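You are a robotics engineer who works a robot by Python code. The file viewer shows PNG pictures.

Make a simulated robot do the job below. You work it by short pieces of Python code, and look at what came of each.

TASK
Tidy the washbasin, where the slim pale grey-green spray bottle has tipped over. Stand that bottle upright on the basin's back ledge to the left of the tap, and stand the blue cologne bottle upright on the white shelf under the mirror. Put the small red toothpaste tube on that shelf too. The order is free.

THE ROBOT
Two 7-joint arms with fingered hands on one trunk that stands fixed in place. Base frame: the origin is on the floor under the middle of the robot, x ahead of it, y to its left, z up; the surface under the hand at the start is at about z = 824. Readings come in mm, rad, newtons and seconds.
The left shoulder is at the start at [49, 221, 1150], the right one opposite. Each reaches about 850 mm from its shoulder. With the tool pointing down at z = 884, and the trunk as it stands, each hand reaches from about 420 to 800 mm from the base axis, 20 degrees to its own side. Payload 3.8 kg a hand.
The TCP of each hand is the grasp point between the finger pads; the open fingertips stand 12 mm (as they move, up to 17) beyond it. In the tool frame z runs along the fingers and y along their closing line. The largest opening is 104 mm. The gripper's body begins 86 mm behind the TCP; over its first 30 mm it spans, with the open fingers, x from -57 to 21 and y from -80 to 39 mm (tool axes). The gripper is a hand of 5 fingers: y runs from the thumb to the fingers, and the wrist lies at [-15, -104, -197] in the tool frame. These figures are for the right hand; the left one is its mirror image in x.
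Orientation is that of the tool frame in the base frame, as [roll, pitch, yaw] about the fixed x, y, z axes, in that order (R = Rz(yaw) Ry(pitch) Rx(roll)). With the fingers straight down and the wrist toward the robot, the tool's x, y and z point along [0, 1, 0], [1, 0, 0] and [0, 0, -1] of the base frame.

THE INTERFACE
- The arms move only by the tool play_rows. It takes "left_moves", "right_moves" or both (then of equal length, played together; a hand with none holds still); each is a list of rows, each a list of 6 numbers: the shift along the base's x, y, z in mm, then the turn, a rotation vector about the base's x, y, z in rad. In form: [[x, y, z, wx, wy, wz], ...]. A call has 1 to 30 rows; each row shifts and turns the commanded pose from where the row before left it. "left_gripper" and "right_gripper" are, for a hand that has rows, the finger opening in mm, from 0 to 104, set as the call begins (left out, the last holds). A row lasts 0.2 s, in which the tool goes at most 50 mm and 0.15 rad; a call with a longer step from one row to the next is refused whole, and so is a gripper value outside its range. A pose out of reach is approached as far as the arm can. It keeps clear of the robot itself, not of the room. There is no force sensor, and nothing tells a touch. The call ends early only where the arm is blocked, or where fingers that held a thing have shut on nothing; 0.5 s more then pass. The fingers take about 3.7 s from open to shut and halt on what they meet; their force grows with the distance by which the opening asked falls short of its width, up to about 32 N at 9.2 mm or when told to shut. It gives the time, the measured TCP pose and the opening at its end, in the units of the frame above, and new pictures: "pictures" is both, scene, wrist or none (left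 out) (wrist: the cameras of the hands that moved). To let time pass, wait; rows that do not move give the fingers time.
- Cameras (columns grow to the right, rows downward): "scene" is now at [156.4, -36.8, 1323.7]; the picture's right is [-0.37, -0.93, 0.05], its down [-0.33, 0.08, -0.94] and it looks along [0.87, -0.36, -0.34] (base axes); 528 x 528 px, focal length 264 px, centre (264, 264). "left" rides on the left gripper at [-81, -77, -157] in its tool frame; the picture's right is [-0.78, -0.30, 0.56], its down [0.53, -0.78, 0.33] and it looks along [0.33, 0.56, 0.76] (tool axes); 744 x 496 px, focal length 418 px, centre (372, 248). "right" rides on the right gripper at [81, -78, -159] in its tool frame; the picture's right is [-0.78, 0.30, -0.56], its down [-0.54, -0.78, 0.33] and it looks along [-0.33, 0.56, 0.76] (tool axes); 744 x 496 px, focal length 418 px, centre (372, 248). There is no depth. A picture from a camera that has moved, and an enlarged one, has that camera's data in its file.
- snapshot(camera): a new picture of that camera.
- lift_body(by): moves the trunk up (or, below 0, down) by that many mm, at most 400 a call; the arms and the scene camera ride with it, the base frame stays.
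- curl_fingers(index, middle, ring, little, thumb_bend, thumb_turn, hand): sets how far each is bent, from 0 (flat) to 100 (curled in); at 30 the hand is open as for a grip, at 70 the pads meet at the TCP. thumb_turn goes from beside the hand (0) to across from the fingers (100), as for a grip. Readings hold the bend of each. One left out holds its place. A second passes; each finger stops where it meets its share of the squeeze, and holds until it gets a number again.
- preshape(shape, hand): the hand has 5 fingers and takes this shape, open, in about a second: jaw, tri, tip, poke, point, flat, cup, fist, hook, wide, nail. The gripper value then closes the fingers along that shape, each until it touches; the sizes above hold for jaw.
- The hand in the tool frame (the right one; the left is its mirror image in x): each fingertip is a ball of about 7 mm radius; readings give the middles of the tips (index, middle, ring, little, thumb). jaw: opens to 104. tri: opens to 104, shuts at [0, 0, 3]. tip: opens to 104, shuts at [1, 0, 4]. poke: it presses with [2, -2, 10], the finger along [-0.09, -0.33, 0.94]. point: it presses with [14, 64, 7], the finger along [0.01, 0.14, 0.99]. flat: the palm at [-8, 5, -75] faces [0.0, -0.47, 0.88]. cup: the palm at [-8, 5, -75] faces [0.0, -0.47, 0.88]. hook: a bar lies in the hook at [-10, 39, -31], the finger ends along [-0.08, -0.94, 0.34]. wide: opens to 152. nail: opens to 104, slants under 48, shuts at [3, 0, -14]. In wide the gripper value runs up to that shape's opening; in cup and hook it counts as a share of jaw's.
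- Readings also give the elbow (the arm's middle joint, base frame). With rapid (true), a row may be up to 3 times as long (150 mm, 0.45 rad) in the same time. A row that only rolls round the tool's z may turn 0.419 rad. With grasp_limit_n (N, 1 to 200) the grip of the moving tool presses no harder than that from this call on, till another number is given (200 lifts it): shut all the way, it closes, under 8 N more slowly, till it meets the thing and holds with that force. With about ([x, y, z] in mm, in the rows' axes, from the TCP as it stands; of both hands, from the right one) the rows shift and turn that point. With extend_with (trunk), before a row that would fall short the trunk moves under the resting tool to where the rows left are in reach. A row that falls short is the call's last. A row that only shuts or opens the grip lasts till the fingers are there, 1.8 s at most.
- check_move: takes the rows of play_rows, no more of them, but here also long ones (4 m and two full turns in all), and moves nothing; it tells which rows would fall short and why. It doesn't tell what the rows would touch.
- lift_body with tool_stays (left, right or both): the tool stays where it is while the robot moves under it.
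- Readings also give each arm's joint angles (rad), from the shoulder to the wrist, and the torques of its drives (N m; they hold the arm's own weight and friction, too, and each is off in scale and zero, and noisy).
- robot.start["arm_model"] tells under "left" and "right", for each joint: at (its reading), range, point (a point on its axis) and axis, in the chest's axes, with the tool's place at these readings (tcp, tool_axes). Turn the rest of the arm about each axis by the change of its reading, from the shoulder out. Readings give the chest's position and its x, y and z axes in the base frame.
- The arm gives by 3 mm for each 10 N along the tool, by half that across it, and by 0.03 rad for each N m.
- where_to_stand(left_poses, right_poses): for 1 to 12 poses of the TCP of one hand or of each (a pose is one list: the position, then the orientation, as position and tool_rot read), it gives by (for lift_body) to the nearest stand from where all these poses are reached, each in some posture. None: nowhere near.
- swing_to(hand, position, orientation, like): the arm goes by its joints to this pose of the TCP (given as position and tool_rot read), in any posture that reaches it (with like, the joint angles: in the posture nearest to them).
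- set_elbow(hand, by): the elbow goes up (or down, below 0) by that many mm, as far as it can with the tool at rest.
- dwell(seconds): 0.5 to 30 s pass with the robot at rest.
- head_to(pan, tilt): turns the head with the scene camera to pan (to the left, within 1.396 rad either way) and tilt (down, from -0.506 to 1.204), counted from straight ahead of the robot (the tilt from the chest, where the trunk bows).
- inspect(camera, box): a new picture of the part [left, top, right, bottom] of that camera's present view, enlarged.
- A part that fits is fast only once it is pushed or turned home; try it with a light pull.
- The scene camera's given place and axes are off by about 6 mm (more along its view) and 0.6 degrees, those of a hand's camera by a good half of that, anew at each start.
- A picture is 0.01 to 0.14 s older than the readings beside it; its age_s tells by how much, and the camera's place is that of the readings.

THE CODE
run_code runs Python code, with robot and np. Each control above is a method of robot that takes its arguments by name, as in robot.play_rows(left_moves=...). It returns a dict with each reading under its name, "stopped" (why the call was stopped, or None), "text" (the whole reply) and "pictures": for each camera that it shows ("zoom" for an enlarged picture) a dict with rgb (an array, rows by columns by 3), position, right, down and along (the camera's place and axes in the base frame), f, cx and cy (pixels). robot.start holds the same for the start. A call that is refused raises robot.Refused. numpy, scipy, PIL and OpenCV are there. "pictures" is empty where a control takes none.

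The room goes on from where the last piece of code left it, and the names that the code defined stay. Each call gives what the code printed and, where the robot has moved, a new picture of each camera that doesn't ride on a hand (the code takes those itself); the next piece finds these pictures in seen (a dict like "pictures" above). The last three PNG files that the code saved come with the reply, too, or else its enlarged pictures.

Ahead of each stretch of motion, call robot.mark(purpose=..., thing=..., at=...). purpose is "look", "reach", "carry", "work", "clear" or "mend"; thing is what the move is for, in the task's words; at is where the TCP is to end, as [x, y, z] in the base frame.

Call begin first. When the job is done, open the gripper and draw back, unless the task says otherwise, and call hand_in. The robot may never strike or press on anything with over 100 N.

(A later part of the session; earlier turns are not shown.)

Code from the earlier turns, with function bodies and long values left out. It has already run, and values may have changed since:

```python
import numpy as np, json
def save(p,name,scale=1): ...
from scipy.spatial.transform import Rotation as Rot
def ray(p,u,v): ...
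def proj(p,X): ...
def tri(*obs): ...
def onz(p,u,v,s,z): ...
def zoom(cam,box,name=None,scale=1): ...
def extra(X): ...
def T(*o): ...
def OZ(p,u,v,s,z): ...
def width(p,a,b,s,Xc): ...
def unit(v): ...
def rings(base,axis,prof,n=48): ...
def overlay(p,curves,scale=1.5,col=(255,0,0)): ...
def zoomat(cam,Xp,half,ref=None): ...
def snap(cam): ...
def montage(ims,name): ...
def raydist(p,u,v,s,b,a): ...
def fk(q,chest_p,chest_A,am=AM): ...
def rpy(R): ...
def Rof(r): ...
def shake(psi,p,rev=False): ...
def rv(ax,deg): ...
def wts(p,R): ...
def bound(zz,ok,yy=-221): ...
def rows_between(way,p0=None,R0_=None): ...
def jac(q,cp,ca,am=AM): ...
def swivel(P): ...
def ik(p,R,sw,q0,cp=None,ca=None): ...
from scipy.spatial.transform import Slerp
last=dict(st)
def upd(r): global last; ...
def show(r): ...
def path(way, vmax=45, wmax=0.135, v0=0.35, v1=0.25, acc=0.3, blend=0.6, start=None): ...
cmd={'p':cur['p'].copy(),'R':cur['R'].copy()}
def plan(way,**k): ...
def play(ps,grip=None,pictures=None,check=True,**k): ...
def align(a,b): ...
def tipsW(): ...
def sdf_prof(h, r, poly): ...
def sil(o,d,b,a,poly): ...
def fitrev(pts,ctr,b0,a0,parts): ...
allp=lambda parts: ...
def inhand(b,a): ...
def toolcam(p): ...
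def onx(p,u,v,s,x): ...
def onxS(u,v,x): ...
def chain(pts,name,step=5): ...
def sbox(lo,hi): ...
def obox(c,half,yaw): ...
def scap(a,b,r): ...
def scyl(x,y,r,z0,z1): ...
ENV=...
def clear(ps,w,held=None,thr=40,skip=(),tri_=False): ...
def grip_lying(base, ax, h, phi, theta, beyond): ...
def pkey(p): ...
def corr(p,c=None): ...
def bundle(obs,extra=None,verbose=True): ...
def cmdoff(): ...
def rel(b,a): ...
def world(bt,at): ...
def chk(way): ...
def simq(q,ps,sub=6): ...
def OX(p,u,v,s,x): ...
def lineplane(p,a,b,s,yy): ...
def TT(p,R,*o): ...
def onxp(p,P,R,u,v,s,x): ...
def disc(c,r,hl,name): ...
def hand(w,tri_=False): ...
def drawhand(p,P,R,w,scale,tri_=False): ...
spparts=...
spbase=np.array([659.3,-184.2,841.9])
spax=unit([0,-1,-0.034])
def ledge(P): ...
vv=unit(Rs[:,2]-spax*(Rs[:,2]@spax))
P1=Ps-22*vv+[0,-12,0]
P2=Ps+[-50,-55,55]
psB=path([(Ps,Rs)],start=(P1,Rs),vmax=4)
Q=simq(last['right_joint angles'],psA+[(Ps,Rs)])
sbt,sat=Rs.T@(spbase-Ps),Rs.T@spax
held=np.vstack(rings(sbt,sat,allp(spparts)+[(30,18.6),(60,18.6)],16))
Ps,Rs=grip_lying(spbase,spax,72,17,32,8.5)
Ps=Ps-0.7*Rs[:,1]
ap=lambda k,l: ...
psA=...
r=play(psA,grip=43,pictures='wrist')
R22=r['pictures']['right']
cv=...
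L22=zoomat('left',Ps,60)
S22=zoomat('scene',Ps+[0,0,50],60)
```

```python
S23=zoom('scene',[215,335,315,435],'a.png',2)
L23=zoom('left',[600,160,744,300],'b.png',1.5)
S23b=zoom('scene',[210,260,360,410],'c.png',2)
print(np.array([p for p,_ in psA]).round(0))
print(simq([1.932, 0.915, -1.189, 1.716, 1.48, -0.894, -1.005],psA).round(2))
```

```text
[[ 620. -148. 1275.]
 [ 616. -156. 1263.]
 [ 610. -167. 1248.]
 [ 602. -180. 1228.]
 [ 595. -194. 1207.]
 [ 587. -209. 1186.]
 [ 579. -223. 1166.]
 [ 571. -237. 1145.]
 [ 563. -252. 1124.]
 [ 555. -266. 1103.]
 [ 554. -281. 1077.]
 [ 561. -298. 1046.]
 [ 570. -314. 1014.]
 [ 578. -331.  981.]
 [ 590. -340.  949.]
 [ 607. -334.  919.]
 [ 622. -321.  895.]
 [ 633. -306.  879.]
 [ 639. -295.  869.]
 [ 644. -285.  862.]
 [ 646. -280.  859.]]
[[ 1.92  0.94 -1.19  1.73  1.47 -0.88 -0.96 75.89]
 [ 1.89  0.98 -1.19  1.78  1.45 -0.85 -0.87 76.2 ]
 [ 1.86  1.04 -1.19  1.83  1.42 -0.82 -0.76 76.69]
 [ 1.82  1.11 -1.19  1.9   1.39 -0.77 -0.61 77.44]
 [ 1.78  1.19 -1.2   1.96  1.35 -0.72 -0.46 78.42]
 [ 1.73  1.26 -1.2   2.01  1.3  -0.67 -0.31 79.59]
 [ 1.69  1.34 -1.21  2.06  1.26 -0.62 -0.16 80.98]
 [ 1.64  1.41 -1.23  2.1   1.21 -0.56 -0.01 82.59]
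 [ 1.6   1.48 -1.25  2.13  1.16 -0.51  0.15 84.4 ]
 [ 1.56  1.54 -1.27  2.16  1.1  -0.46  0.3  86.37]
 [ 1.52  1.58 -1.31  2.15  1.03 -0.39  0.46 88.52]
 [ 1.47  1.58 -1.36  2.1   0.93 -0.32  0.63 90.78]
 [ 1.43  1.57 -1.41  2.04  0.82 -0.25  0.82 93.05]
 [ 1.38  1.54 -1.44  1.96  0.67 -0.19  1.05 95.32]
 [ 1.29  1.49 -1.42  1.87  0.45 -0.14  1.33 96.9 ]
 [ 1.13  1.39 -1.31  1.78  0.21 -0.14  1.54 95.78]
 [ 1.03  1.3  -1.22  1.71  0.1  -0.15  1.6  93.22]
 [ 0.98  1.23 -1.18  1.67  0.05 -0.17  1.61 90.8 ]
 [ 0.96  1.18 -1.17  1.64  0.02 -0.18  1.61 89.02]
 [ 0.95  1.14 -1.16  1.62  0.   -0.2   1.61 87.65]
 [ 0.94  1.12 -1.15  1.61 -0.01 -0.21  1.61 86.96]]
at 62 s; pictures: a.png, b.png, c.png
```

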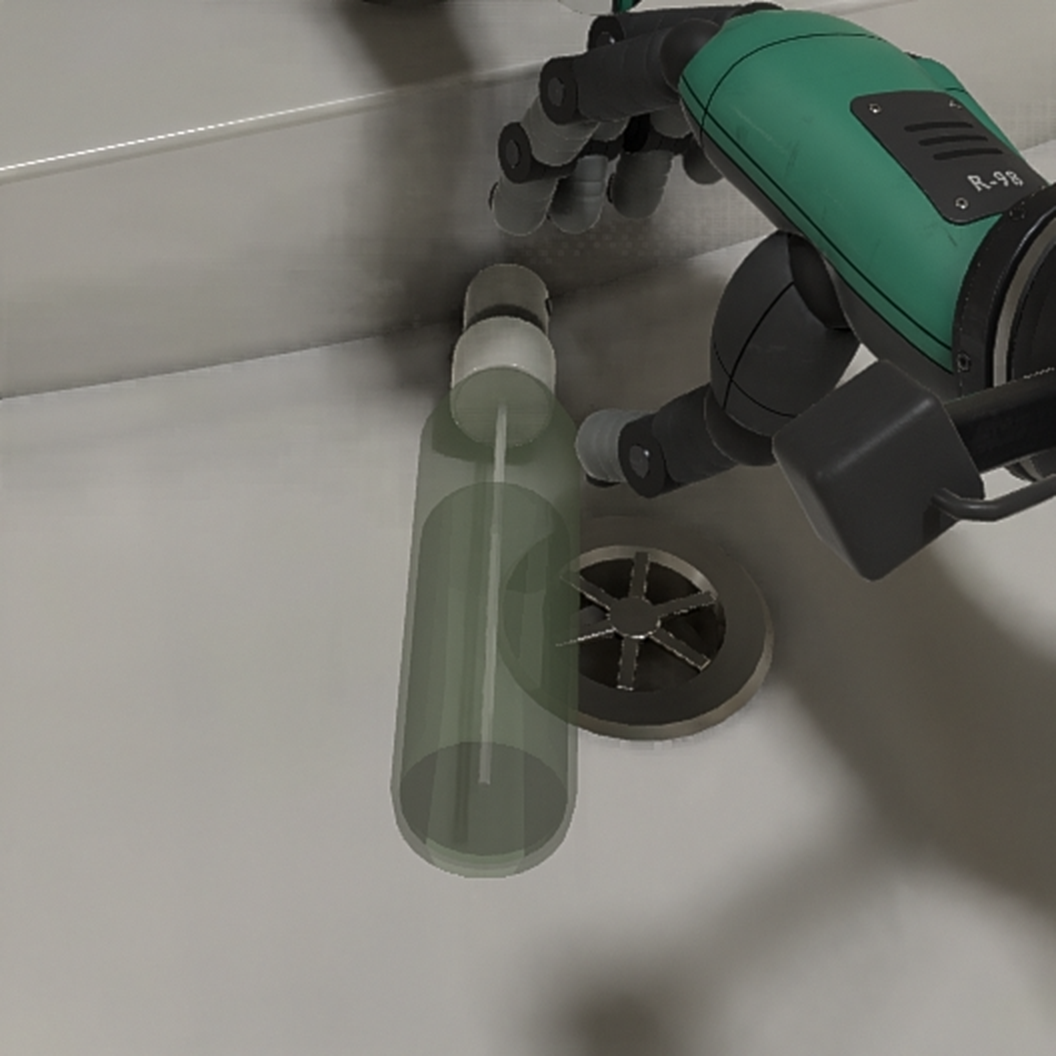

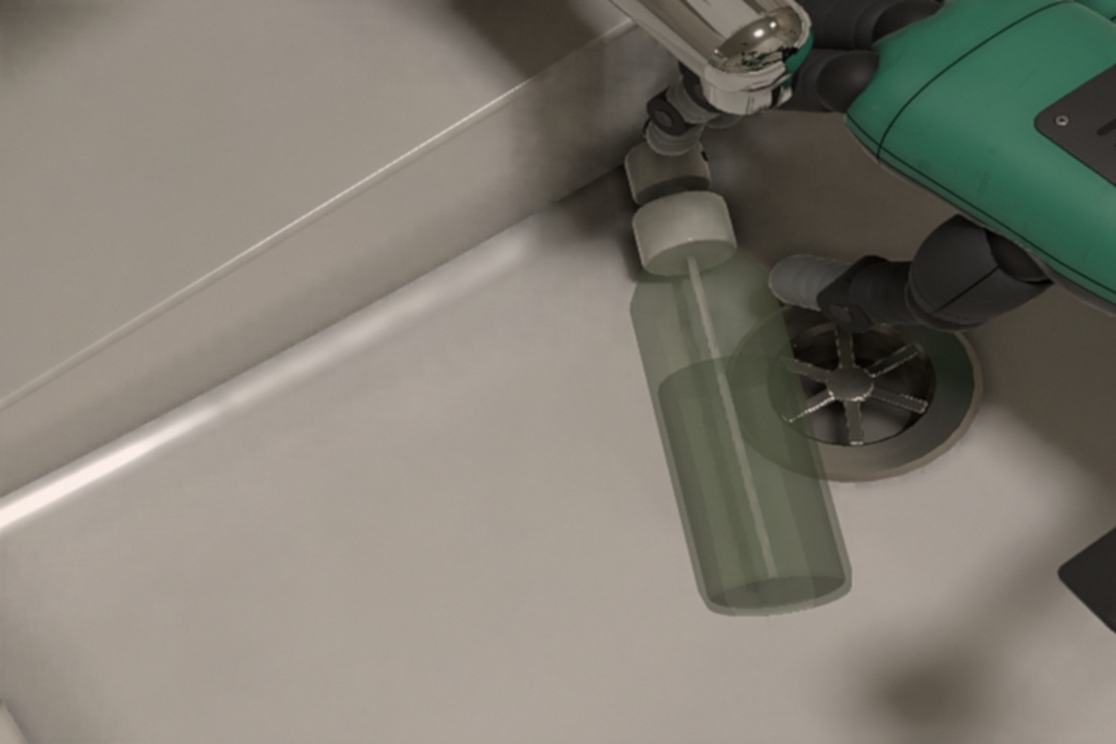

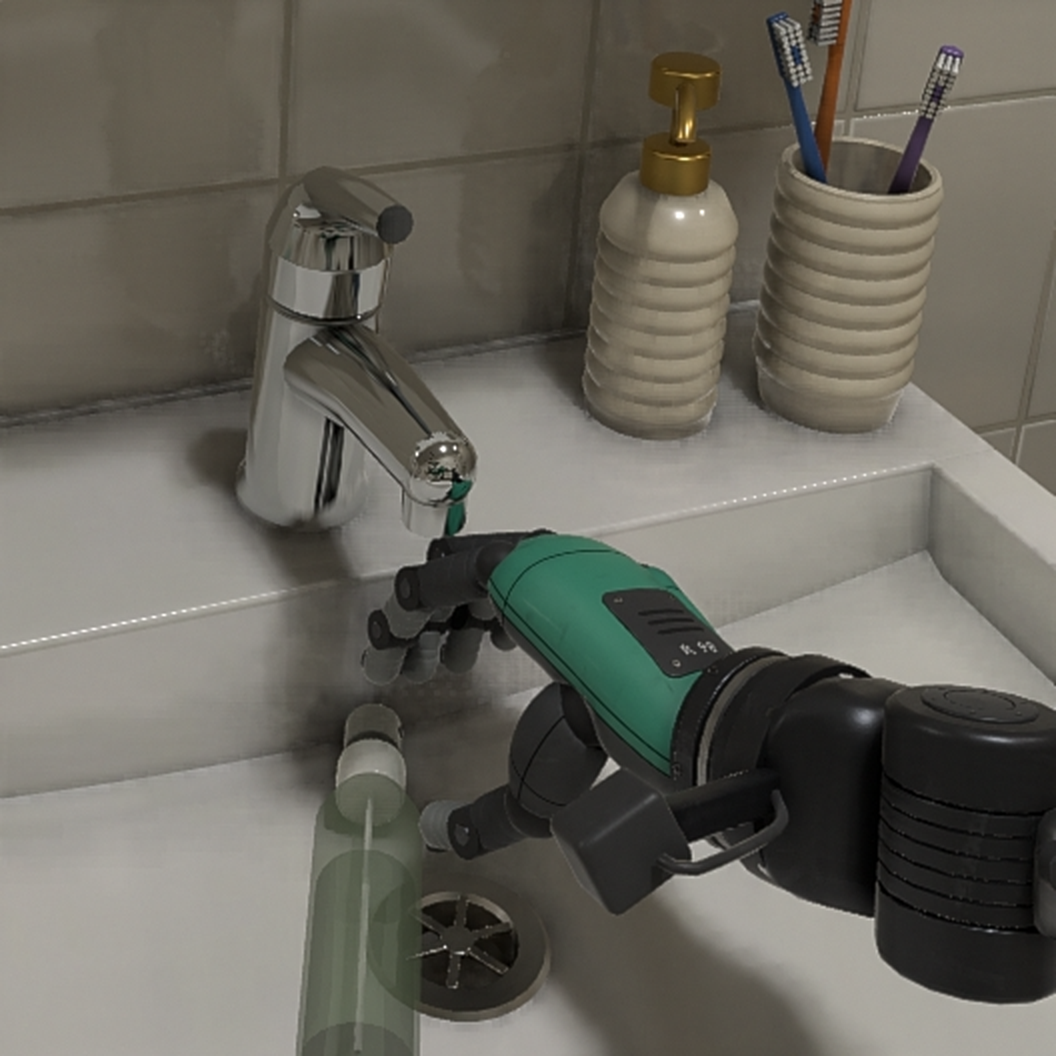

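```python
spbase,spax=fitrev([(S23,2,'body',[(391,790),(403,620),(419,450),(578,795),(580,620),(490,879),(420,853),(555,855)]),(S23,2,'cap',[(507,263),(465,305),(551,308)]),(S23,2,'collar',[(452,380),(555,380)]),
 (L23,1.5,'body',[(630,315),(665,455),(700,590),(775,616),(851,575),(820,455)]),(L23,1.5,'cap',[(625,165),(709,170)]),(L23,1.5,'collar',[(635,235),(733,225)]),
 (R22,1.5,'body',[(17,690),(50,636),(230,545),(400,466),(380,630),(250,730)]),(R22,1.5,'cap',[(510,439),(537,465)])],[(S23,2,7,485,782),(L23,1.5,7,775,588),(R22,1.5,7,113,719)],[535,-215,841],[0.92,-0.38,0],spparts)
print(spbase+153.5*spax);rel(spbase,spax)
ENV['spray']=scap(spbase+10*spax,spbase+98*spax,18.6);ENV['sprayhead']=scap(spbase+110*spax,spbase+146*spax,12)
def grip_up(base,ax,h,phi,theta,beyond):
    # index side toward the top; phi>0 leans the wrist toward the top
    y=unit(np.cross([0,0,-1],ax));dn=np.cross(ax,y);ph=np.radians(phi)
    z=dn*np.cos(ph)-ax*np.sin(ph);R=np.stack([np.cross(y,z),y,z],1);Rt=rv(-ax,theta)
    return base+h*ax-beyond*(Rt@dn),Rt@R
for h,phi in ((55,12),(60,8),(64,4),(68,0)):
  for th in (-5,0,8):
    P,R=grip_up(spbase,spax,h,phi,th,3)
    q,e=ik(P,R,105,np.array([1.7,0.7,-1.9,1.5,1,-1.7,2.5]))
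    Rp=shake(25,phi);b_=R.T@(spbase-P);Pp=np.array([750,-135,890.3])-Rp@b_
    print(h,phi,th,P.round(0),q.round(2),round(e,3),clear([(P,R)],56,thr=45,skip=('spray',)),'put',clear([(Pp,Rp)],36,thr=30),clear([(Pp,Rp)],36,thr=30,tri_=True))
```

```text
base [ 535.361 -211.764  852.408] axis [ 0.916 -0.401 -0.017] res [-1.4 -1.1 -1.4  1.2  1.2  2.5  1.   3.  -3.3 -1.1  1.8 -1.1  1.4  0.7  0.4 -0.1 -3.7 -0.9 -0.6  1.4 -0.3  1.   0.2 -2.4  0.8  1.3  0.3 -5.1 -5.7 -0.  -6.3
 -0.   2.6 -1.   0.3 -0.8  0.2  1.2 -3.2 -0.3]
[ 675.939 -273.353  849.742]
150.0 [-0.4 -2.  24.1] 24.1
158.5 [ -6.4 -15.4  19.2] 25.4
166.8 [-12.4 -29.   18.1] 36.4
171.9 [-19.2 -44.8  24.9] 54.7
107.7 [-10.7 -24.   -9.5] 28.0
55 12 -5 [ 586. -234.  854.] [ 1.65  0.23 -1.85  0.63  1.52 -1.89  2.27] 0.0 {'aer': (7.0, 'back', 0), 'tap': (9.0, 'cam', 0), 'spout': (12.1, 'back', 0), 'floor': (19.6, 'index', 0), 'lever': (30.1, 'cam', 0), 'sprayhead': (38.1, 'indexDIP', 0)} put {'ledge': (9.0, 'littleDIP', 0)} {'ledge': (11.5, 'littlePIP', 0)}
55 12 0 [ 586. -234.  854.] [ 1.61  0.12 -1.85  0.45  1.44 -1.94  2.21] 0.0 {'aer': (10.1, 'back', 0), 'spout': (16.3, 'back', 0), 'tap': (19.8, 'cam', 0), 'floor': (22.1, 'thumb', 0), 'sprayhead': (38.1, 'indexDIP', 0), 'lever': (43.6, 'cam', 0)} put {'ledge': (9.0, 'littleDIP', 0)} {'ledge': (11.5, 'littlePIP', 0)}
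55 12 8 [ 586. -233.  854.] [ 1.56 -0.05 -1.88  0.2   1.32 -1.99  2.11] 0.03 {'aer': (15.3, 'back', 0), 'floor': (17.1, 'thumb', 0), 'spout': (23.3, 'back', 0), 'tap': (37.1, 'cam', 0), 'sprayhead': (38.1, 'indexDIP', 0)} put {'ledge': (9.0, 'littleDIP', 0)} {'ledge': (11.5, 'littlePIP', 0)}
60 8 -5 [ 590. -236.  854.] [ 1.67  0.28 -1.86  0.74  1.5  -1.85  2.36] 0.0 {'aer': (8.3, 'back', 0), 'tap': (11.8, 'cam', 0), 'spout': (12.4, 'back', 0), 'floor': (19.9, 'index', 0), 'lever': (28.5, 'cam', 0), 'sprayhead': (35.5, 'indexDIP', 0)} put {'ledge': (11.8, 'littlePIP', 0)} {'ledge': (13.5, 'littlePIP', 0)}
60 8 0 [ 590. -236.  854.] [ 1.63  0.18 -1.86  0.6   1.43 -1.91  2.32] 0.0 {'aer': (10.8, 'back', 0), 'spout': (16.5, 'back', 0), 'floor': (22.1, 'thumb', 0), 'tap': (22.7, 'cam', 0), 'sprayhead': (35.5, 'indexDIP', 0), 'lever': (42.6, 'cam', 0)} put {'ledge': (11.8, 'littlePIP', 0)} {'ledge': (13.5, 'littlePIP', 0)}
60 8 8 [ 591. -235.  854.] [ 1.56 -0.06 -1.88  0.2   1.3  -1.95  2.14] 0.01 {'aer': (15.6, 'back', 0), 'floor': (17.1, 'thumb', 0), 'spout': (22.9, 'back', 0), 'sprayhead': (35.5, 'indexDIP', 0), 'tap': (40.6, 'cam', 0)} put {'ledge': (11.8, 'littlePIP', 0)} {'ledge': (13.5, 'littlePIP', 0)}
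64 4 -5 [ 594. -238.  854.] [ 1.68  0.32 -1.86  0.83  1.47 -1.82  2.45] 0.0 {'aer': (10.9, 'back', 0), 'spout': (14.0, 'back', 0), 'tap': (16.5, 'cam', 0), 'floor': (20.2, 'index', 0), 'lever': (28.6, 'cam', 0), 'sprayhead': (33.5, 'indexDIP', 0)} put {'ledge': (12.8, 'littlePIP', 0)} {'ledge': (14.7, 'littlePIP', 0)}
64 4 0 [ 594. -237.  854.] [ 1.65  0.23 -1.86  0.72  1.41 -1.88  2.41] 0.0 {'aer': (12.7, 'back', 0), 'spout': (17.8, 'back', 0), 'floor': (22.1, 'thumb', 0), 'tap': (26.9, 'cam', 0), 'sprayhead': (33.5, 'indexDIP', 0), 'lever': (43.2, 'cam', 0)} put {'ledge': (12.8, 'littlePIP', 0)} {'ledge': (14.7, 'littlePIP', 0)}
64 4 8 [ 594. -237.  854.] [ 1.59  0.05 -1.86  0.43  1.28 -1.95  2.29] 0.0 {'aer': (16.7, 'back', 0), 'floor': (17.2, 'thumb', 0), 'spout': (23.6, 'back', 0), 'sprayhead': (33.5, 'indexDIP', 0)} put {'ledge': (12.8, 'littlePIP', 0)} {'ledge': (14.7, 'littlePIP', 0)}
68 0 -5 [ 598. -239.  854.] [ 1.69  0.35 -1.87  0.91  1.44 -1.79  2.52] 0.0 {'aer': (13.5, 'back', 0), 'spout': (16.2, 'back', 0), 'floor': (20.5, 'middle', 0), 'tap': (22.5, 'cam', 0), 'lever': (29.7, 'cam', 0), 'sprayhead': (30.9, 'index', 0)} put {'ledge': (12.9, 'little', 0)} {'ledge': (14.2, 'little', 0)}
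68 0 0 [ 598. -239.  854.] [ 1.66  0.27 -1.86  0.81  1.38 -1.85  2.49] 0.0 {'aer': (15.0, 'back', 0), 'spout': (19.6, 'back', 0), 'floor': (22.1, 'thumb', 0), 'sprayhead': (30.9, 'index', 0), 'tap': (31.9, 'cam', 0), 'lever': (44.6, 'cam', 0)} put {'ledge': (12.9, 'little', 0)} {'ledge': (14.2, 'little', 0)}
68 0 8 [ 598. -239.  854.] [ 1.61  0.12 -1.86  0.59  1.27 -1.93  2.41] 0.0 {'floor': (17.2, 'thumb', 0), 'aer': (18.3, 'back', 0), 'spout': (24.8, 'back', 0), 'sprayhead': (30.9, 'index', 0)} put {'ledge': (12.9, 'little', 0)} {'ledge': (14.2, 'little', 0)}
at 62 s; pictures: none, as the robot has not moved
```

```python
R24=snap('right')
spbase,spax=fitrev([(S23,2,'body',[(391,790),(403,620),(419,450),(578,795),(580,620),(490,879),(420,853),(555,855)]),(S23,2,'cap',[(507,263),(465,305),(551,308)]),(S23,2,'collar',[(452,380),(555,380)]),
 (L23,1.5,'body',[(630,315),(665,455),(700,590),(775,616),(851,575),(820,455)]),(L23,1.5,'cap',[(625,165),(709,170)]),(L23,1.5,'collar',[(635,235),(733,225)])],[(S23,2,7,485,782),(L23,1.5,7,775,588)],[535,-215,841],[0.92,-0.38,0],spparts)
rel(spbase,spax)
overlay(R24,rings(spbase,spax,allp(spparts)),1.5).save('a.png')
```

```text
base [ 540.763 -215.26   840.842] axis [ 0.917 -0.399 -0.007] res [-0.3  0.2 -0.3  0.8  0.9 -0.  -0.7  0.7 -0.2 -0.3  1.5 -0.2  1.   1.   0.9  0.4 -1.1 -1.  -0.5  1.1 -0.2  1.2  0.2 -0.6 -0.3 -0.3  1.6  1.7  0.1]
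143.8 [-0.3 -1.3 34.1] 34.1
152.2 [ -6.2 -14.8  29.1] 33.2
160.5 [-12.1 -28.4  27.9] 41.7
165.6 [-19.  -44.2  34.7] 59.3
101.1 [-10.2 -23.4   0.9] 25.5
at 62 s; pictures: a.png
```

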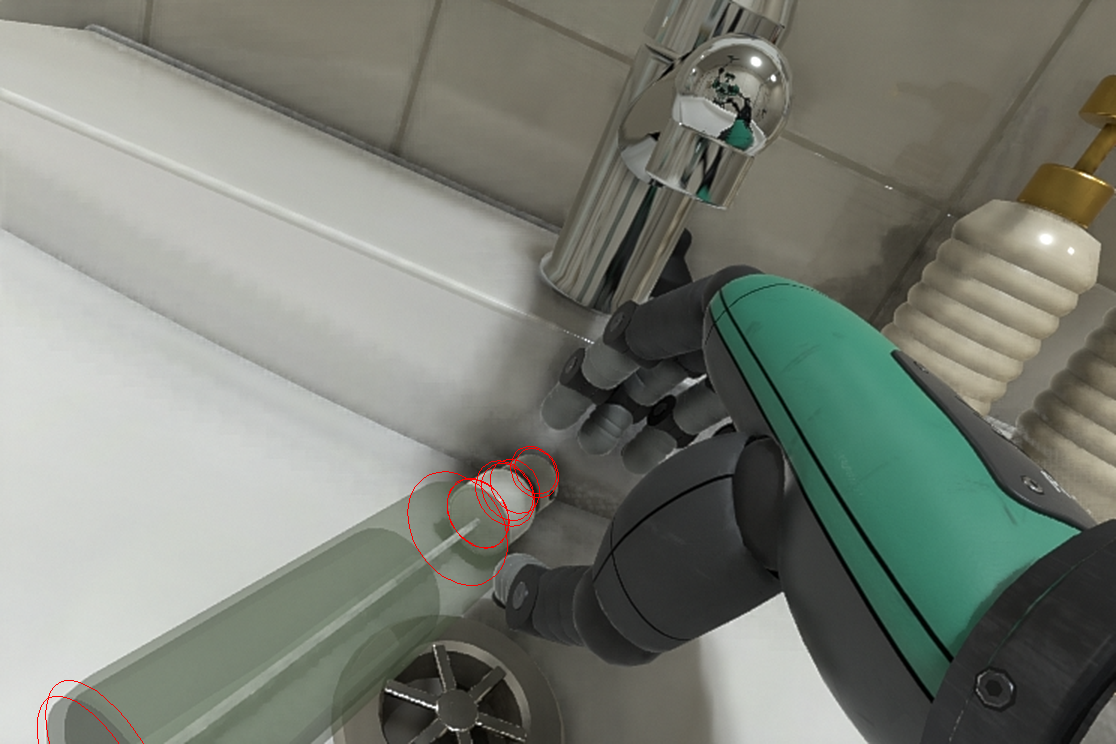

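```python
ENV['spray']=scap(spbase+10*spax,spbase+98*spax,18.6);ENV['sprayhead']=scap(spbase+110*spax,spbase+146*spax,12)
p0=cmd['p'].copy();Rh=shake(-23,88)
first=[(p0+d,Rs) for d in ([-2,-5,0],[-6,-13,1],[-12,-24,4],[-21,-36,11])]
ps=first+path([(p0+[-55,-55,45],Rs),([535,-300,925],Slerp([0,1],Rot.from_matrix([Rs,Rh]))(0.4).as_matrix()),([540,-245,915],Rh)],start=first[-1],vmax=25,wmax=0.13,v0=0.7,v1=0.2,acc=0.25,blend=0.8)
print(len(ps),clear(ps[:4],43),clear(ps[4:],56,thr=60));print(chk(ps));print(simq(last['right_joint angles'],ps).round(2)[::2])
```

```text
25 {'spray': (4.3, 'thumb', 0), 'sprayhead': (12.3, 'thumb', 0), 'aer': (12.5, 'back', 0), 'ledge': (13.8, 'middleDIP', 0), 'floor': (14.2, 'thumb', 0), 'spout': (22.4, 'back', 0), 'front': (30.0, 'wrist', 2)} {'floor': (31.7, 'thumb', 0), 'aer': (33.6, 'indexPIP', 0), 'front': (37.9, 'wrist', 0), 'spout': (41.0, 'indexPIP', 0), 'ledge': (44.6, 'middleDIP', 0), 'spray': (45.6, 'thumb', 20), 'sprayhead': (58.0, 'index', 0)}
every row is in reach
[[ 0.94  1.13 -1.15  1.62 -0.02 -0.2   1.62 87.45]
 [ 0.91  1.19 -1.12  1.64 -0.02 -0.16  1.64 89.23]
 [ 0.88  1.3  -1.1   1.72 -0.01 -0.15  1.67 92.31]
 [ 0.87  1.42 -1.08  1.88  0.04 -0.26  1.72 95.24]
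 [ 0.88  1.44 -1.08  2.05  0.14 -0.61  1.76 93.37]
 [ 0.91  1.37 -1.06  2.16  0.23 -0.99  1.82 88.48]
 [ 0.96  1.25 -1.03  2.2   0.31 -1.36  1.88 82.08]
 [ 1.02  1.07 -1.02  2.13  0.36 -1.69  1.96 75.2 ]
 [ 1.07  0.89 -1.01  1.99  0.4  -1.94  2.05 69.42]
 [ 1.12  0.72 -0.99  1.82  0.44 -2.13  2.15 64.34]
 [ 1.15  0.58 -0.94  1.62  0.48 -2.28  2.26 59.25]
 [ 1.18  0.47 -0.89  1.44  0.51 -2.37  2.36 54.75]
 [ 1.19  0.42 -0.87  1.37  0.52 -2.39  2.4  52.88]]
at 62 s; pictures: scene
```

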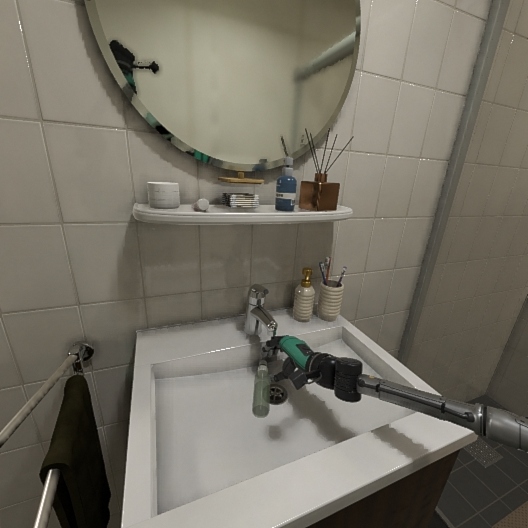

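```python
Rm=Slerp([0,1],Rot.from_matrix([Rs,Rh]))(0.2).as_matrix()
ps=first+path([(p0+[-50,-58,42],Rs),([565,-335,925],Rm)],start=first[-1],vmax=22,wmax=0.11,v0=0.8,v1=0.3,acc=0.3,blend=0.8)
print(len(ps),clear(ps[4:],56,thr=60))
robot.mark(purpose='mend',thing='slim pale grey-green spray bottle',at=[565,-335,925])
r=play(ps)
```

```text
12 {'floor': (31.1, 'thumb', 0), 'aer': (35.0, 'indexPIP', 0), 'front': (37.7, 'wrist', 0), 'spout': (42.3, 'indexPIP', 0), 'ledge': (43.2, 'middleDIP', 0), 'spray': (55.0, 'thumb', 0), 'sprayhead': (57.9, 'index', 0)}
12 rows; err [0.3 0.1 0.7] [ 0.002 -0.    -0.001]
stopped None t 64.3
  right_position [565.3, -334.9, 925.7]
  right_tool_rot [2.698, -0.351, 1.295]
  right_gripper_width 43.7
  right_bend [53.0, 54.0, 54.0, 54.0, 53.0, 100.0]
  right_fingertips [[6.4, 28.6, 4.3], [-11.3, 27.8, 3.8], [-27.9, 28.9, 0.1], [-42.5, 31.0, -12.1], [-0.1, -30.3, 4.0]]
  right_joint angles [0.894, 1.454, -1.042, 2.086, 0.236, -0.731, 1.754]
  right_joint torques [9.16, 6.35, 8.68, 1.78, -0.9, 0.26, -0.01]
  right_elbow [102.6, -507.4, 1117.8]
  chest position [10.4, 0.2, 1155.8]
at 64 s; pictures: scene
```

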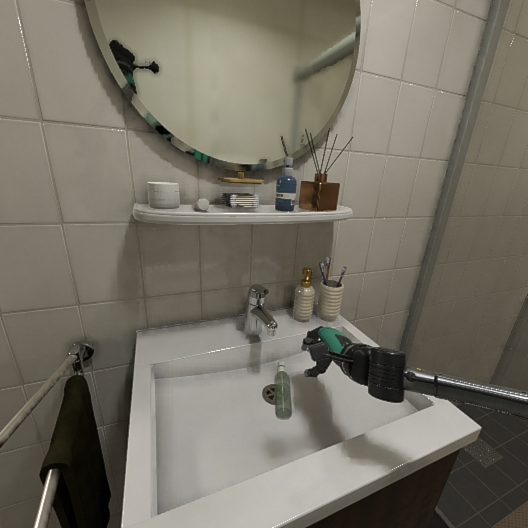

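```python
S25=zoom('scene',[220,340,320,440],'a.png',2)
L25=zoom('left',[600,160,744,300],'b.png',1.5)
R25=snap('right');save(R25,'c.png',1.5)
```

```text
at 64 s; pictures: a.png, b.png, c.png
```

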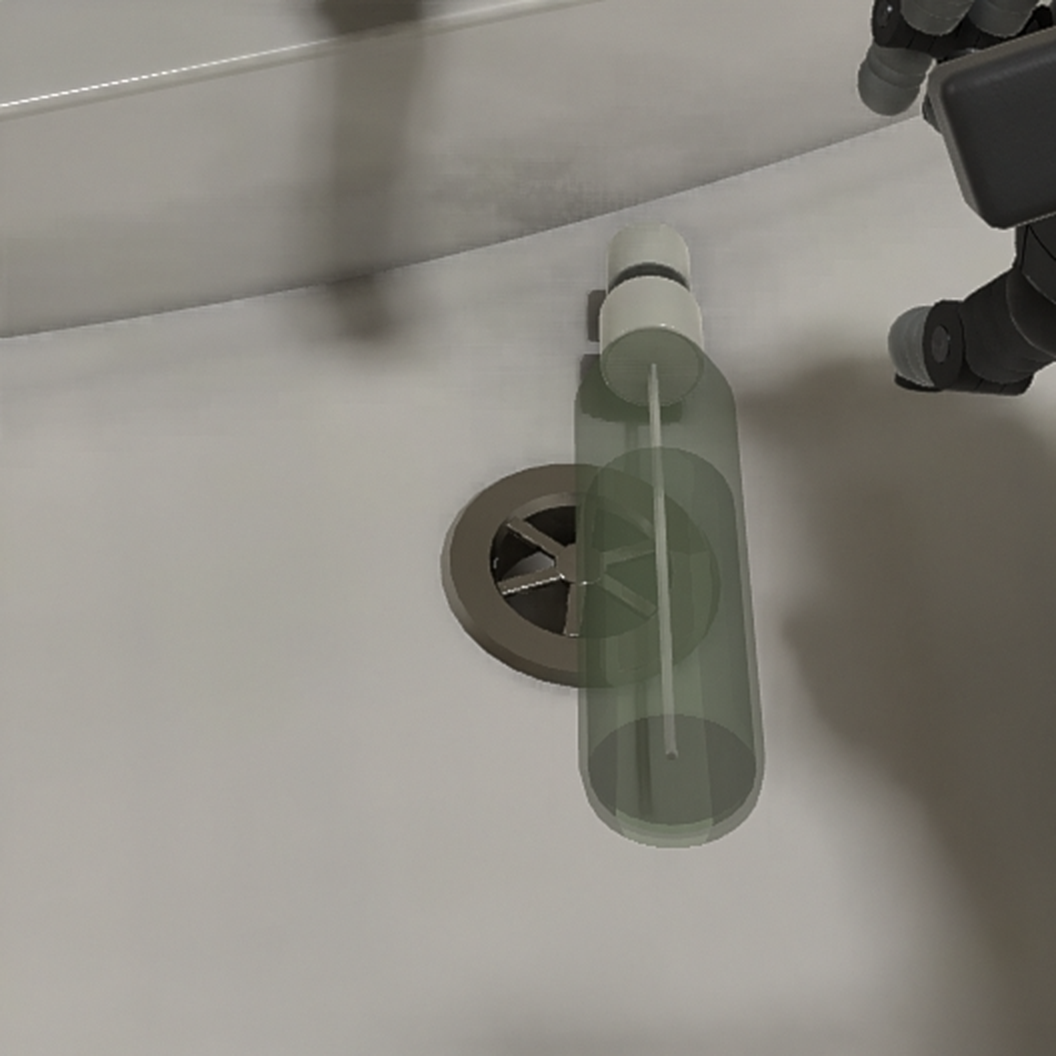

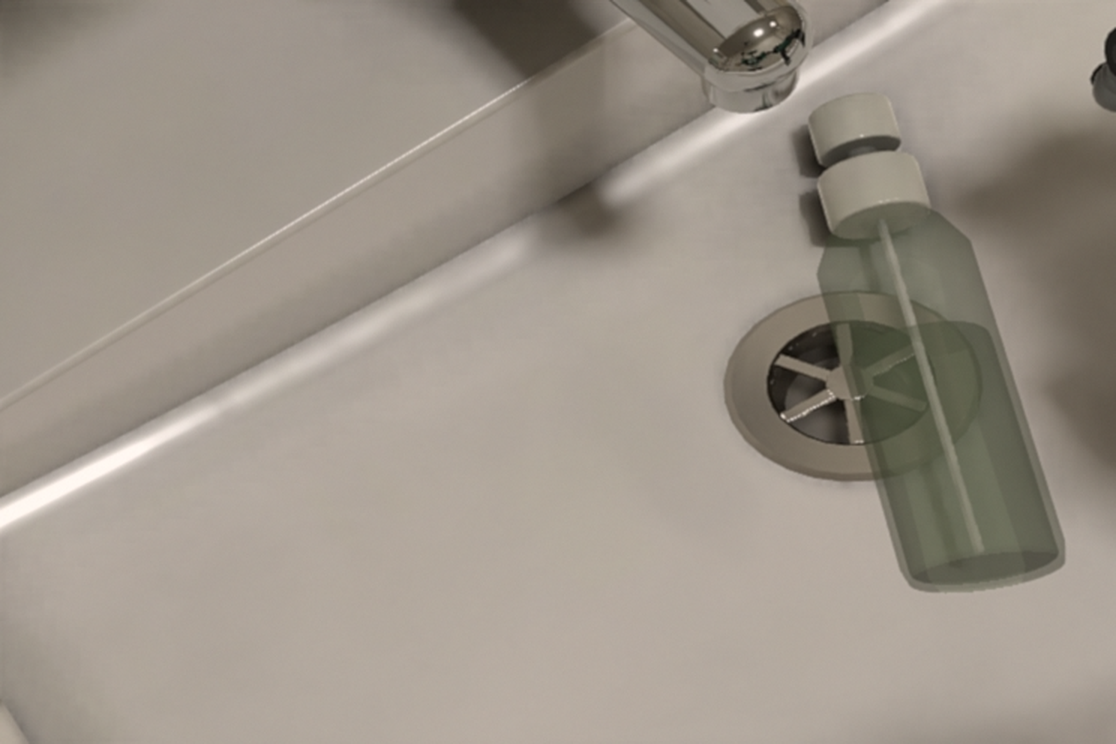

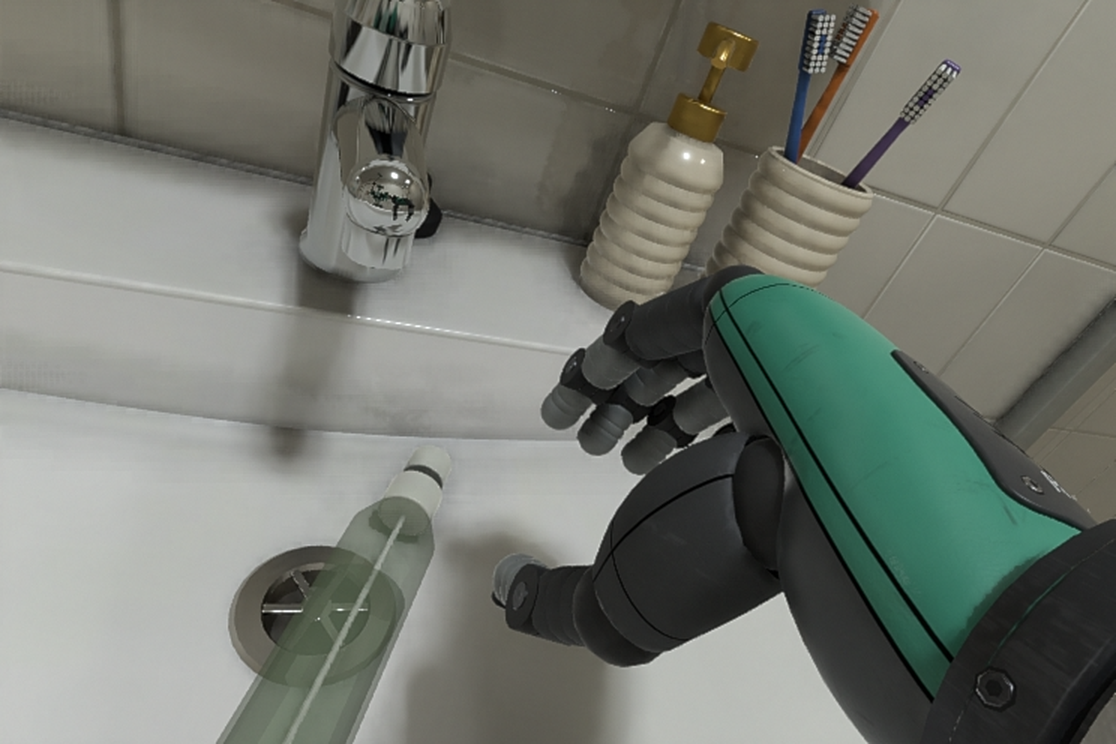

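```python
r=robot.dwell(seconds=2.0);upd(r);print(r['time'])
S26=zoom('scene',[220,340,320,440],'a.png',2)
L26=zoom('left',[600,160,744,300],'b.png',1.5)
R26=snap('right');save(R26,'c.png',1.5)
```

```text
66.3
at 66 s; pictures: scene, a.png, b.png, c.png
```

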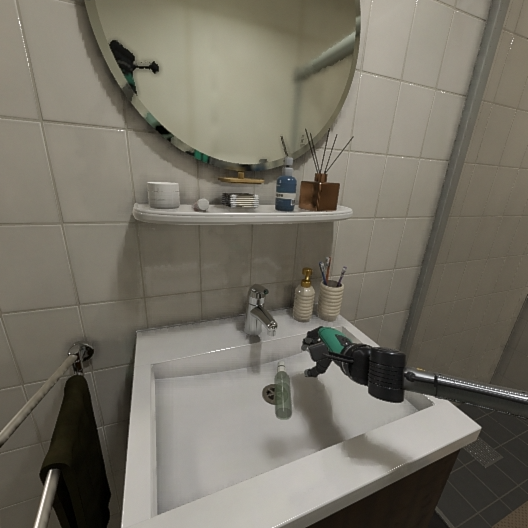

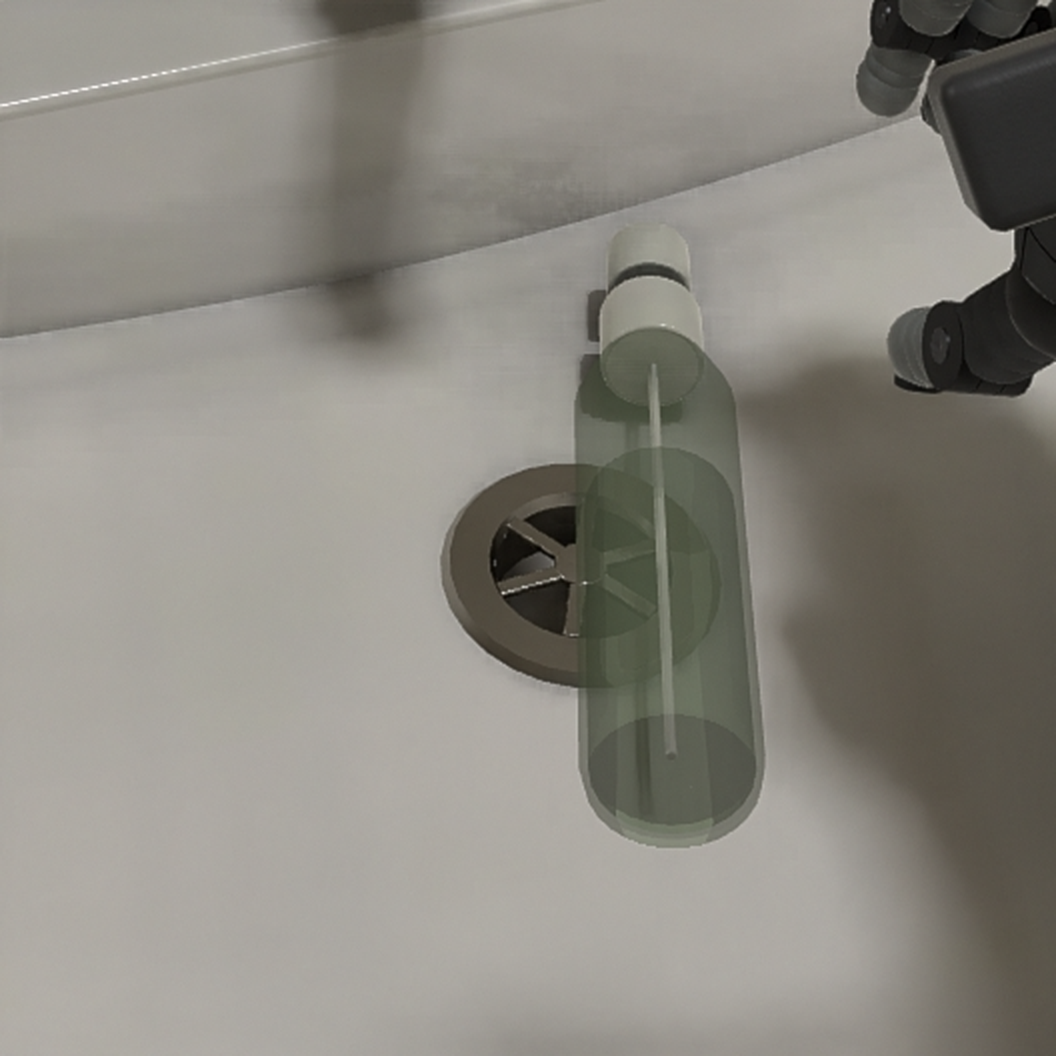

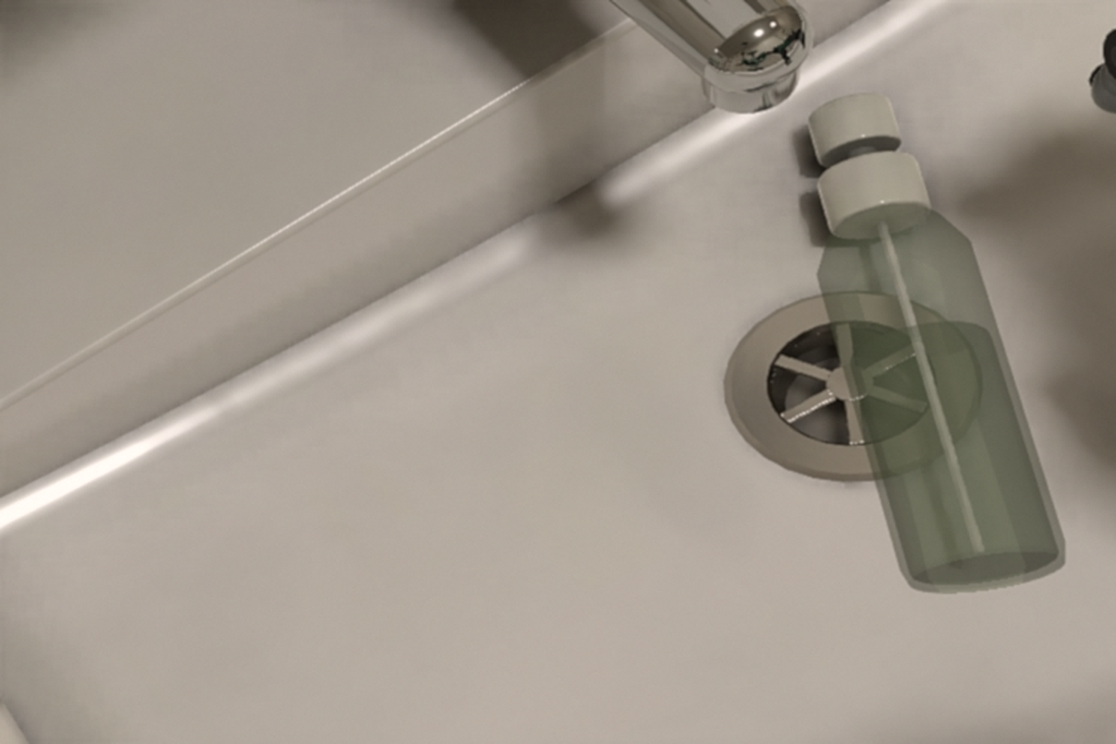

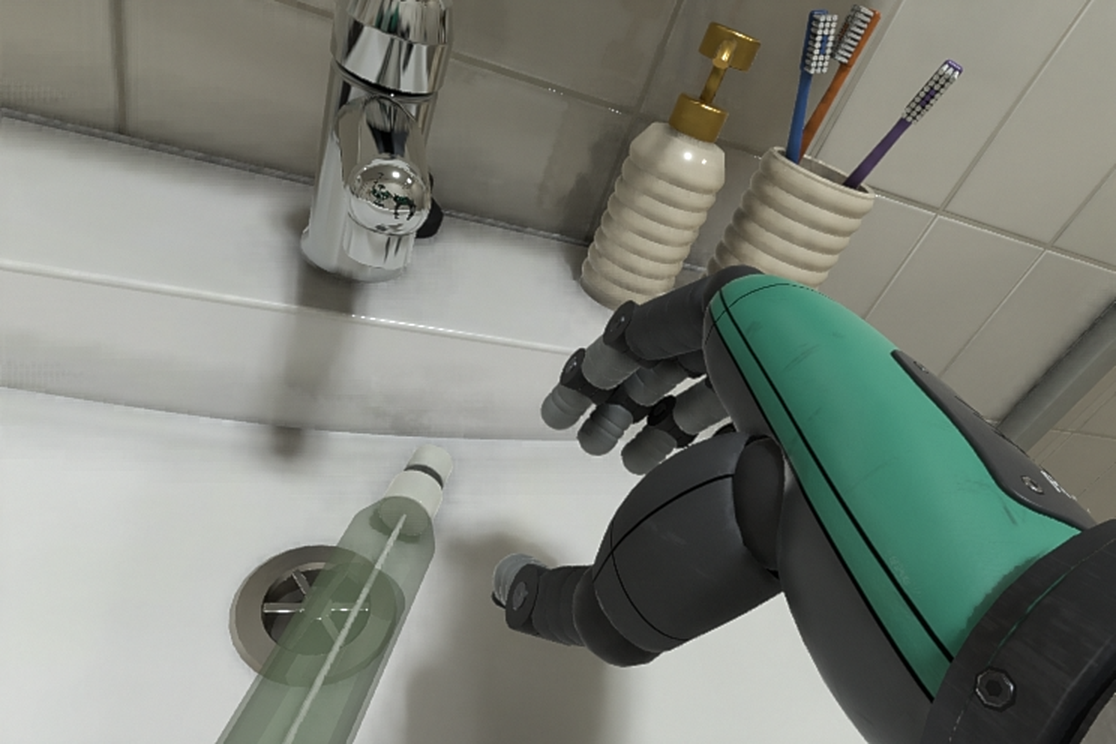

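```python
spparts={'body':[(0,17.6),(2,18.9),(102,18.9),(114,11.8)],'collar':[(114,12.3),(131,12.3),(132.5,10.8)],'cap':[(138,10.5),(152.5,10.5),(153.5,9.3)]}
SPO=[(S26,2,'body',[(579,770),(577,600),(574,420),(736,410),(750,600),(765,765),(672,849),(605,822),(742,820)]),(S26,2,'cap',[(648,223),(607,265),(690,265)]),(S26,2,'collar',[(600,335),(701,335)]),
 (L26,1.5,'body',[(817,277),(860,425),(902,572),(970,593),(1066,550),(1020,395),(972,242)]),(L26,1.5,'cap',[(809,125),(895,115),(855,93)]),(L26,1.5,'collar',[(820,195),(923,180)]),
 (R26,1.5,'body',[(224,735),(290,620),(350,523),(435,545),(397,640),(356,735)]),(R26,1.5,'cap',[(433,444),(452,465)])]
SPC=[(S26,2,7,671,754),(L26,1.5,7,983,561),(S26,2,114,652,366),(L26,1.5,114,882,222),(R26,1.5,114,402,516)]
spbase,spax=fitrev(SPO,SPC,[525,-255,839],[0.92,-0.38,0],spparts)
print(spbase+153.5*spax)
ENV['spray']=scap(spbase+10*spax,spbase+98*spax,18.9);ENV['sprayhead']=scap(spbase+110*spax,spbase+146*spax,12)
for h,phi in ((58,8),(62,4),(66,0),(70,-5),(76,-8),(80,-11)):
  for th in (-5,0):
    P,R=grip_up(spbase,spax,h,phi,th,3)
    q,e=ik(P,R,105,np.array([1.7,0.7,-1.9,1.5,1,-1.7,2.5]))
    Rp=shake(20,phi);b_=R.T@(spbase-P);Pp=np.array([755,-135,890.3])-Rp@b_
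    q2,e2=ik(Pp,Rp,70,np.array([1.2,0.5,-1.2,1.3,0,-0.5,2.7]))
    print(h,phi,th,P.round(0),q.round(2),round(e,3),clear([(P,R)],56,thr=45,skip=('spray','sprayhead')),'\n    put',q2.round(2),clear([(Pp,Rp)],36,thr=30))
```

```text
base [ 523.052 -261.533  836.1  ] axis [ 0.917 -0.399  0.01 ] res [-0.1 -0.1  0.   0.2 -0.3 -0.1 -0.1 -0.5 -0.6 -0.3 -0.3  0.2  0.  -0.1  0.1 -0.1 -0.1 -0.1 -0.6  0.1  0.2 -0.1  0.1  1.4  0.3  0.1 -0.9  0.1 -0.3 -0.5  0.2
  0.1 -0.2 -0.3 -0.1 -0.2  0.   1.1  2.4 -0.3 -0.1 -0.4  0.1 -0.3 -0.4  0.   0.8  0.7  0.5]
[ 663.829 -322.704  837.575]
58 8 -5 [ 576. -285.  840.] [ 1.67  0.46 -1.87  0.94  1.46 -1.8   2.4 ] 0.0 {'spout': (-11.2, 'cam', 0), 'tap': (-7.8, 'cam', 0), 'aer': (3.3, 'wrist', 0), 'floor': (4.5, 'index', 0), 'lever': (5.7, 'cam', 0)} 
    put [ 1.15  0.45 -1.28  1.3  -0.42 -1.1   3.12] {'ledge': (9.8, 'littlePIP', 0)}
58 8 0 [ 576. -285.  840.] [ 1.64  0.39 -1.86  0.85  1.4  -1.86  2.38] 0.0 {'spout': (-8.3, 'cam', 0), 'tap': (-6.3, 'cam', 0), 'aer': (4.3, 'back', 0), 'floor': (7.5, 'index', 0), 'lever': (16.2, 'cam', 0)} 
    put [ 1.15  0.45 -1.28  1.3  -0.42 -1.1   3.12] {'ledge': (9.8, 'littlePIP', 0)}
62 4 -5 [ 580. -286.  840.] [ 1.68  0.49 -1.87  1.01  1.43 -1.77  2.47] 0.0 {'spout': (-4.6, 'cam', 0), 'tap': (-1.7, 'cam', 0), 'lever': (1.4, 'cam', 0), 'floor': (4.9, 'index', 0), 'aer': (8.9, 'wrist', 0)} 
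    put [ 1.14  0.44 -1.29  1.28 -0.5  -1.1   3.21] {'ledge': (10.8, 'littlePIP', 0)}
62 4 0 [ 580. -286.  840.] [ 1.65  0.42 -1.87  0.93  1.37 -1.83  2.46] 0.0 {'spout': (-1.9, 'cam', 0), 'tap': (-0.2, 'cam', 0), 'floor': (7.9, 'index', 0), 'aer': (8.5, 'back', 0), 'lever': (13.0, 'cam', 0)} 
    put [ 1.14  0.44 -1.29  1.28 -0.5  -1.1   3.21] {'ledge': (10.8, 'littlePIP', 0)}
66 0 -5 [ 583. -288.  840.] [ 1.69  0.51 -1.88  1.08  1.39 -1.74  2.55] 0.0 {'lever': (-1.6, 'cam', 0), 'spout': (1.3, 'cam', 0), 'floor': (5.0, 'middle', 0), 'tap': (5.3, 'cam', 0), 'aer': (13.3, 'stalk', 0)} 
    put [ 1.13  0.43 -1.3   1.26 -0.58 -1.09  3.31] {'ledge': (10.9, 'little', 0)}
66 0 0 [ 584. -288.  840.] [ 1.66  0.45 -1.88  1.    1.34 -1.8   2.54] 0.0 {'spout': (4.1, 'cam', 0), 'tap': (6.5, 'cam', 0), 'floor': (8.1, 'middle', 0), 'lever': (11.2, 'cam', 0), 'aer': (12.7, 'back', 0)} 
    put [ 1.13  0.43 -1.3   1.26 -0.58 -1.09  3.31] {'ledge': (10.9, 'little', 0)}
70 -5 -5 [ 587. -290.  840.] [ 1.7   0.54 -1.89  1.16  1.33 -1.71  2.64] 0.0 {'lever': (-2.5, 'cam', 0), 'floor': (4.1, 'middle', 0), 'spout': (7.9, 'cam', 0), 'tap': (16.5, 'cam', 0), 'aer': (18.5, 'stalk', 0)} 
    put [ 1.12  0.41 -1.3   1.21 -0.68 -1.1   3.43] {'ledge': (8.7, 'little', 0)}
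70 -5 0 [ 587. -289.  840.] [ 1.67  0.48 -1.88  1.09  1.29 -1.78  2.63] 0.0 {'floor': (7.1, 'middle', 0), 'spout': (11.1, 'cam', 0), 'lever': (11.2, 'cam', 0), 'tap': (16.8, 'cam', 0), 'aer': (18.8, 'back', 0)} 
    put [ 1.12  0.41 -1.3   1.21 -0.68 -1.1   3.43] {'ledge': (8.7, 'little', 0)}
76 -8 -5 [ 593. -292.  840.] [ 1.7   0.55 -1.89  1.18  1.3  -1.69  2.68] 0.0 {'lever': (-2.9, 'cam', 0), 'floor': (3.5, 'middle', 0), 'spout': (11.0, 'cam', 0), 'aer': (18.9, 'palm', 0), 'tap': (20.1, 'cam', 0)} 
    put [ 1.12  0.39 -1.31  1.19 -0.74 -1.1   3.49] {'ledge': (10.7, 'little', 0)}
76 -8 0 [ 593. -292.  840.] [ 1.67  0.49 -1.89  1.11  1.25 -1.76  2.67] 0.0 {'floor': (6.5, 'middle', 0), 'lever': (10.6, 'cam', 0), 'spout': (14.2, 'cam', 0), 'aer': (18.9, 'back', 0), 'tap': (20.0, 'cam', 0)} 
    put [ 1.12  0.39 -1.31  1.19 -0.74 -1.1   3.49] {'ledge': (10.7, 'little', 0)}
80 -11 -5 [ 596. -294.  840.] [ 1.7   0.56 -1.9   1.21  1.26 -1.67  2.73] 0.0 {'lever': (-0.7, 'cam', 0), 'floor': (2.9, 'middle', 0), 'spout': (13.9, 'cam', 0), 'aer': (20.3, 'palm', 0), 'tap': (25.8, 'cam', 0)} 
    put [ 1.11  0.38 -1.31  1.15 -0.79 -1.11  3.56] {'ledge': (10.5, 'little', 0), 'floor': (29.2, 'wrist', 0)}
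80 -11 0 [ 596. -293.  840.] [ 1.67  0.5  -1.89  1.15  1.22 -1.74  2.72] 0.0 {'floor': (6.0, 'middle', 0), 'lever': (11.8, 'cam', 0), 'spout': (17.4, 'cam', 0), 'aer': (20.9, 'back', 0), 'tap': (25.5, 'cam', 0)} 
    put [ 1.11  0.38 -1.31  1.15 -0.79 -1.11  3.56] {'ledge': (10.5, 'little', 0), 'floor': (29.2, 'wrist', 0)}
at 66 s; pictures: none, as the robot has not moved
```

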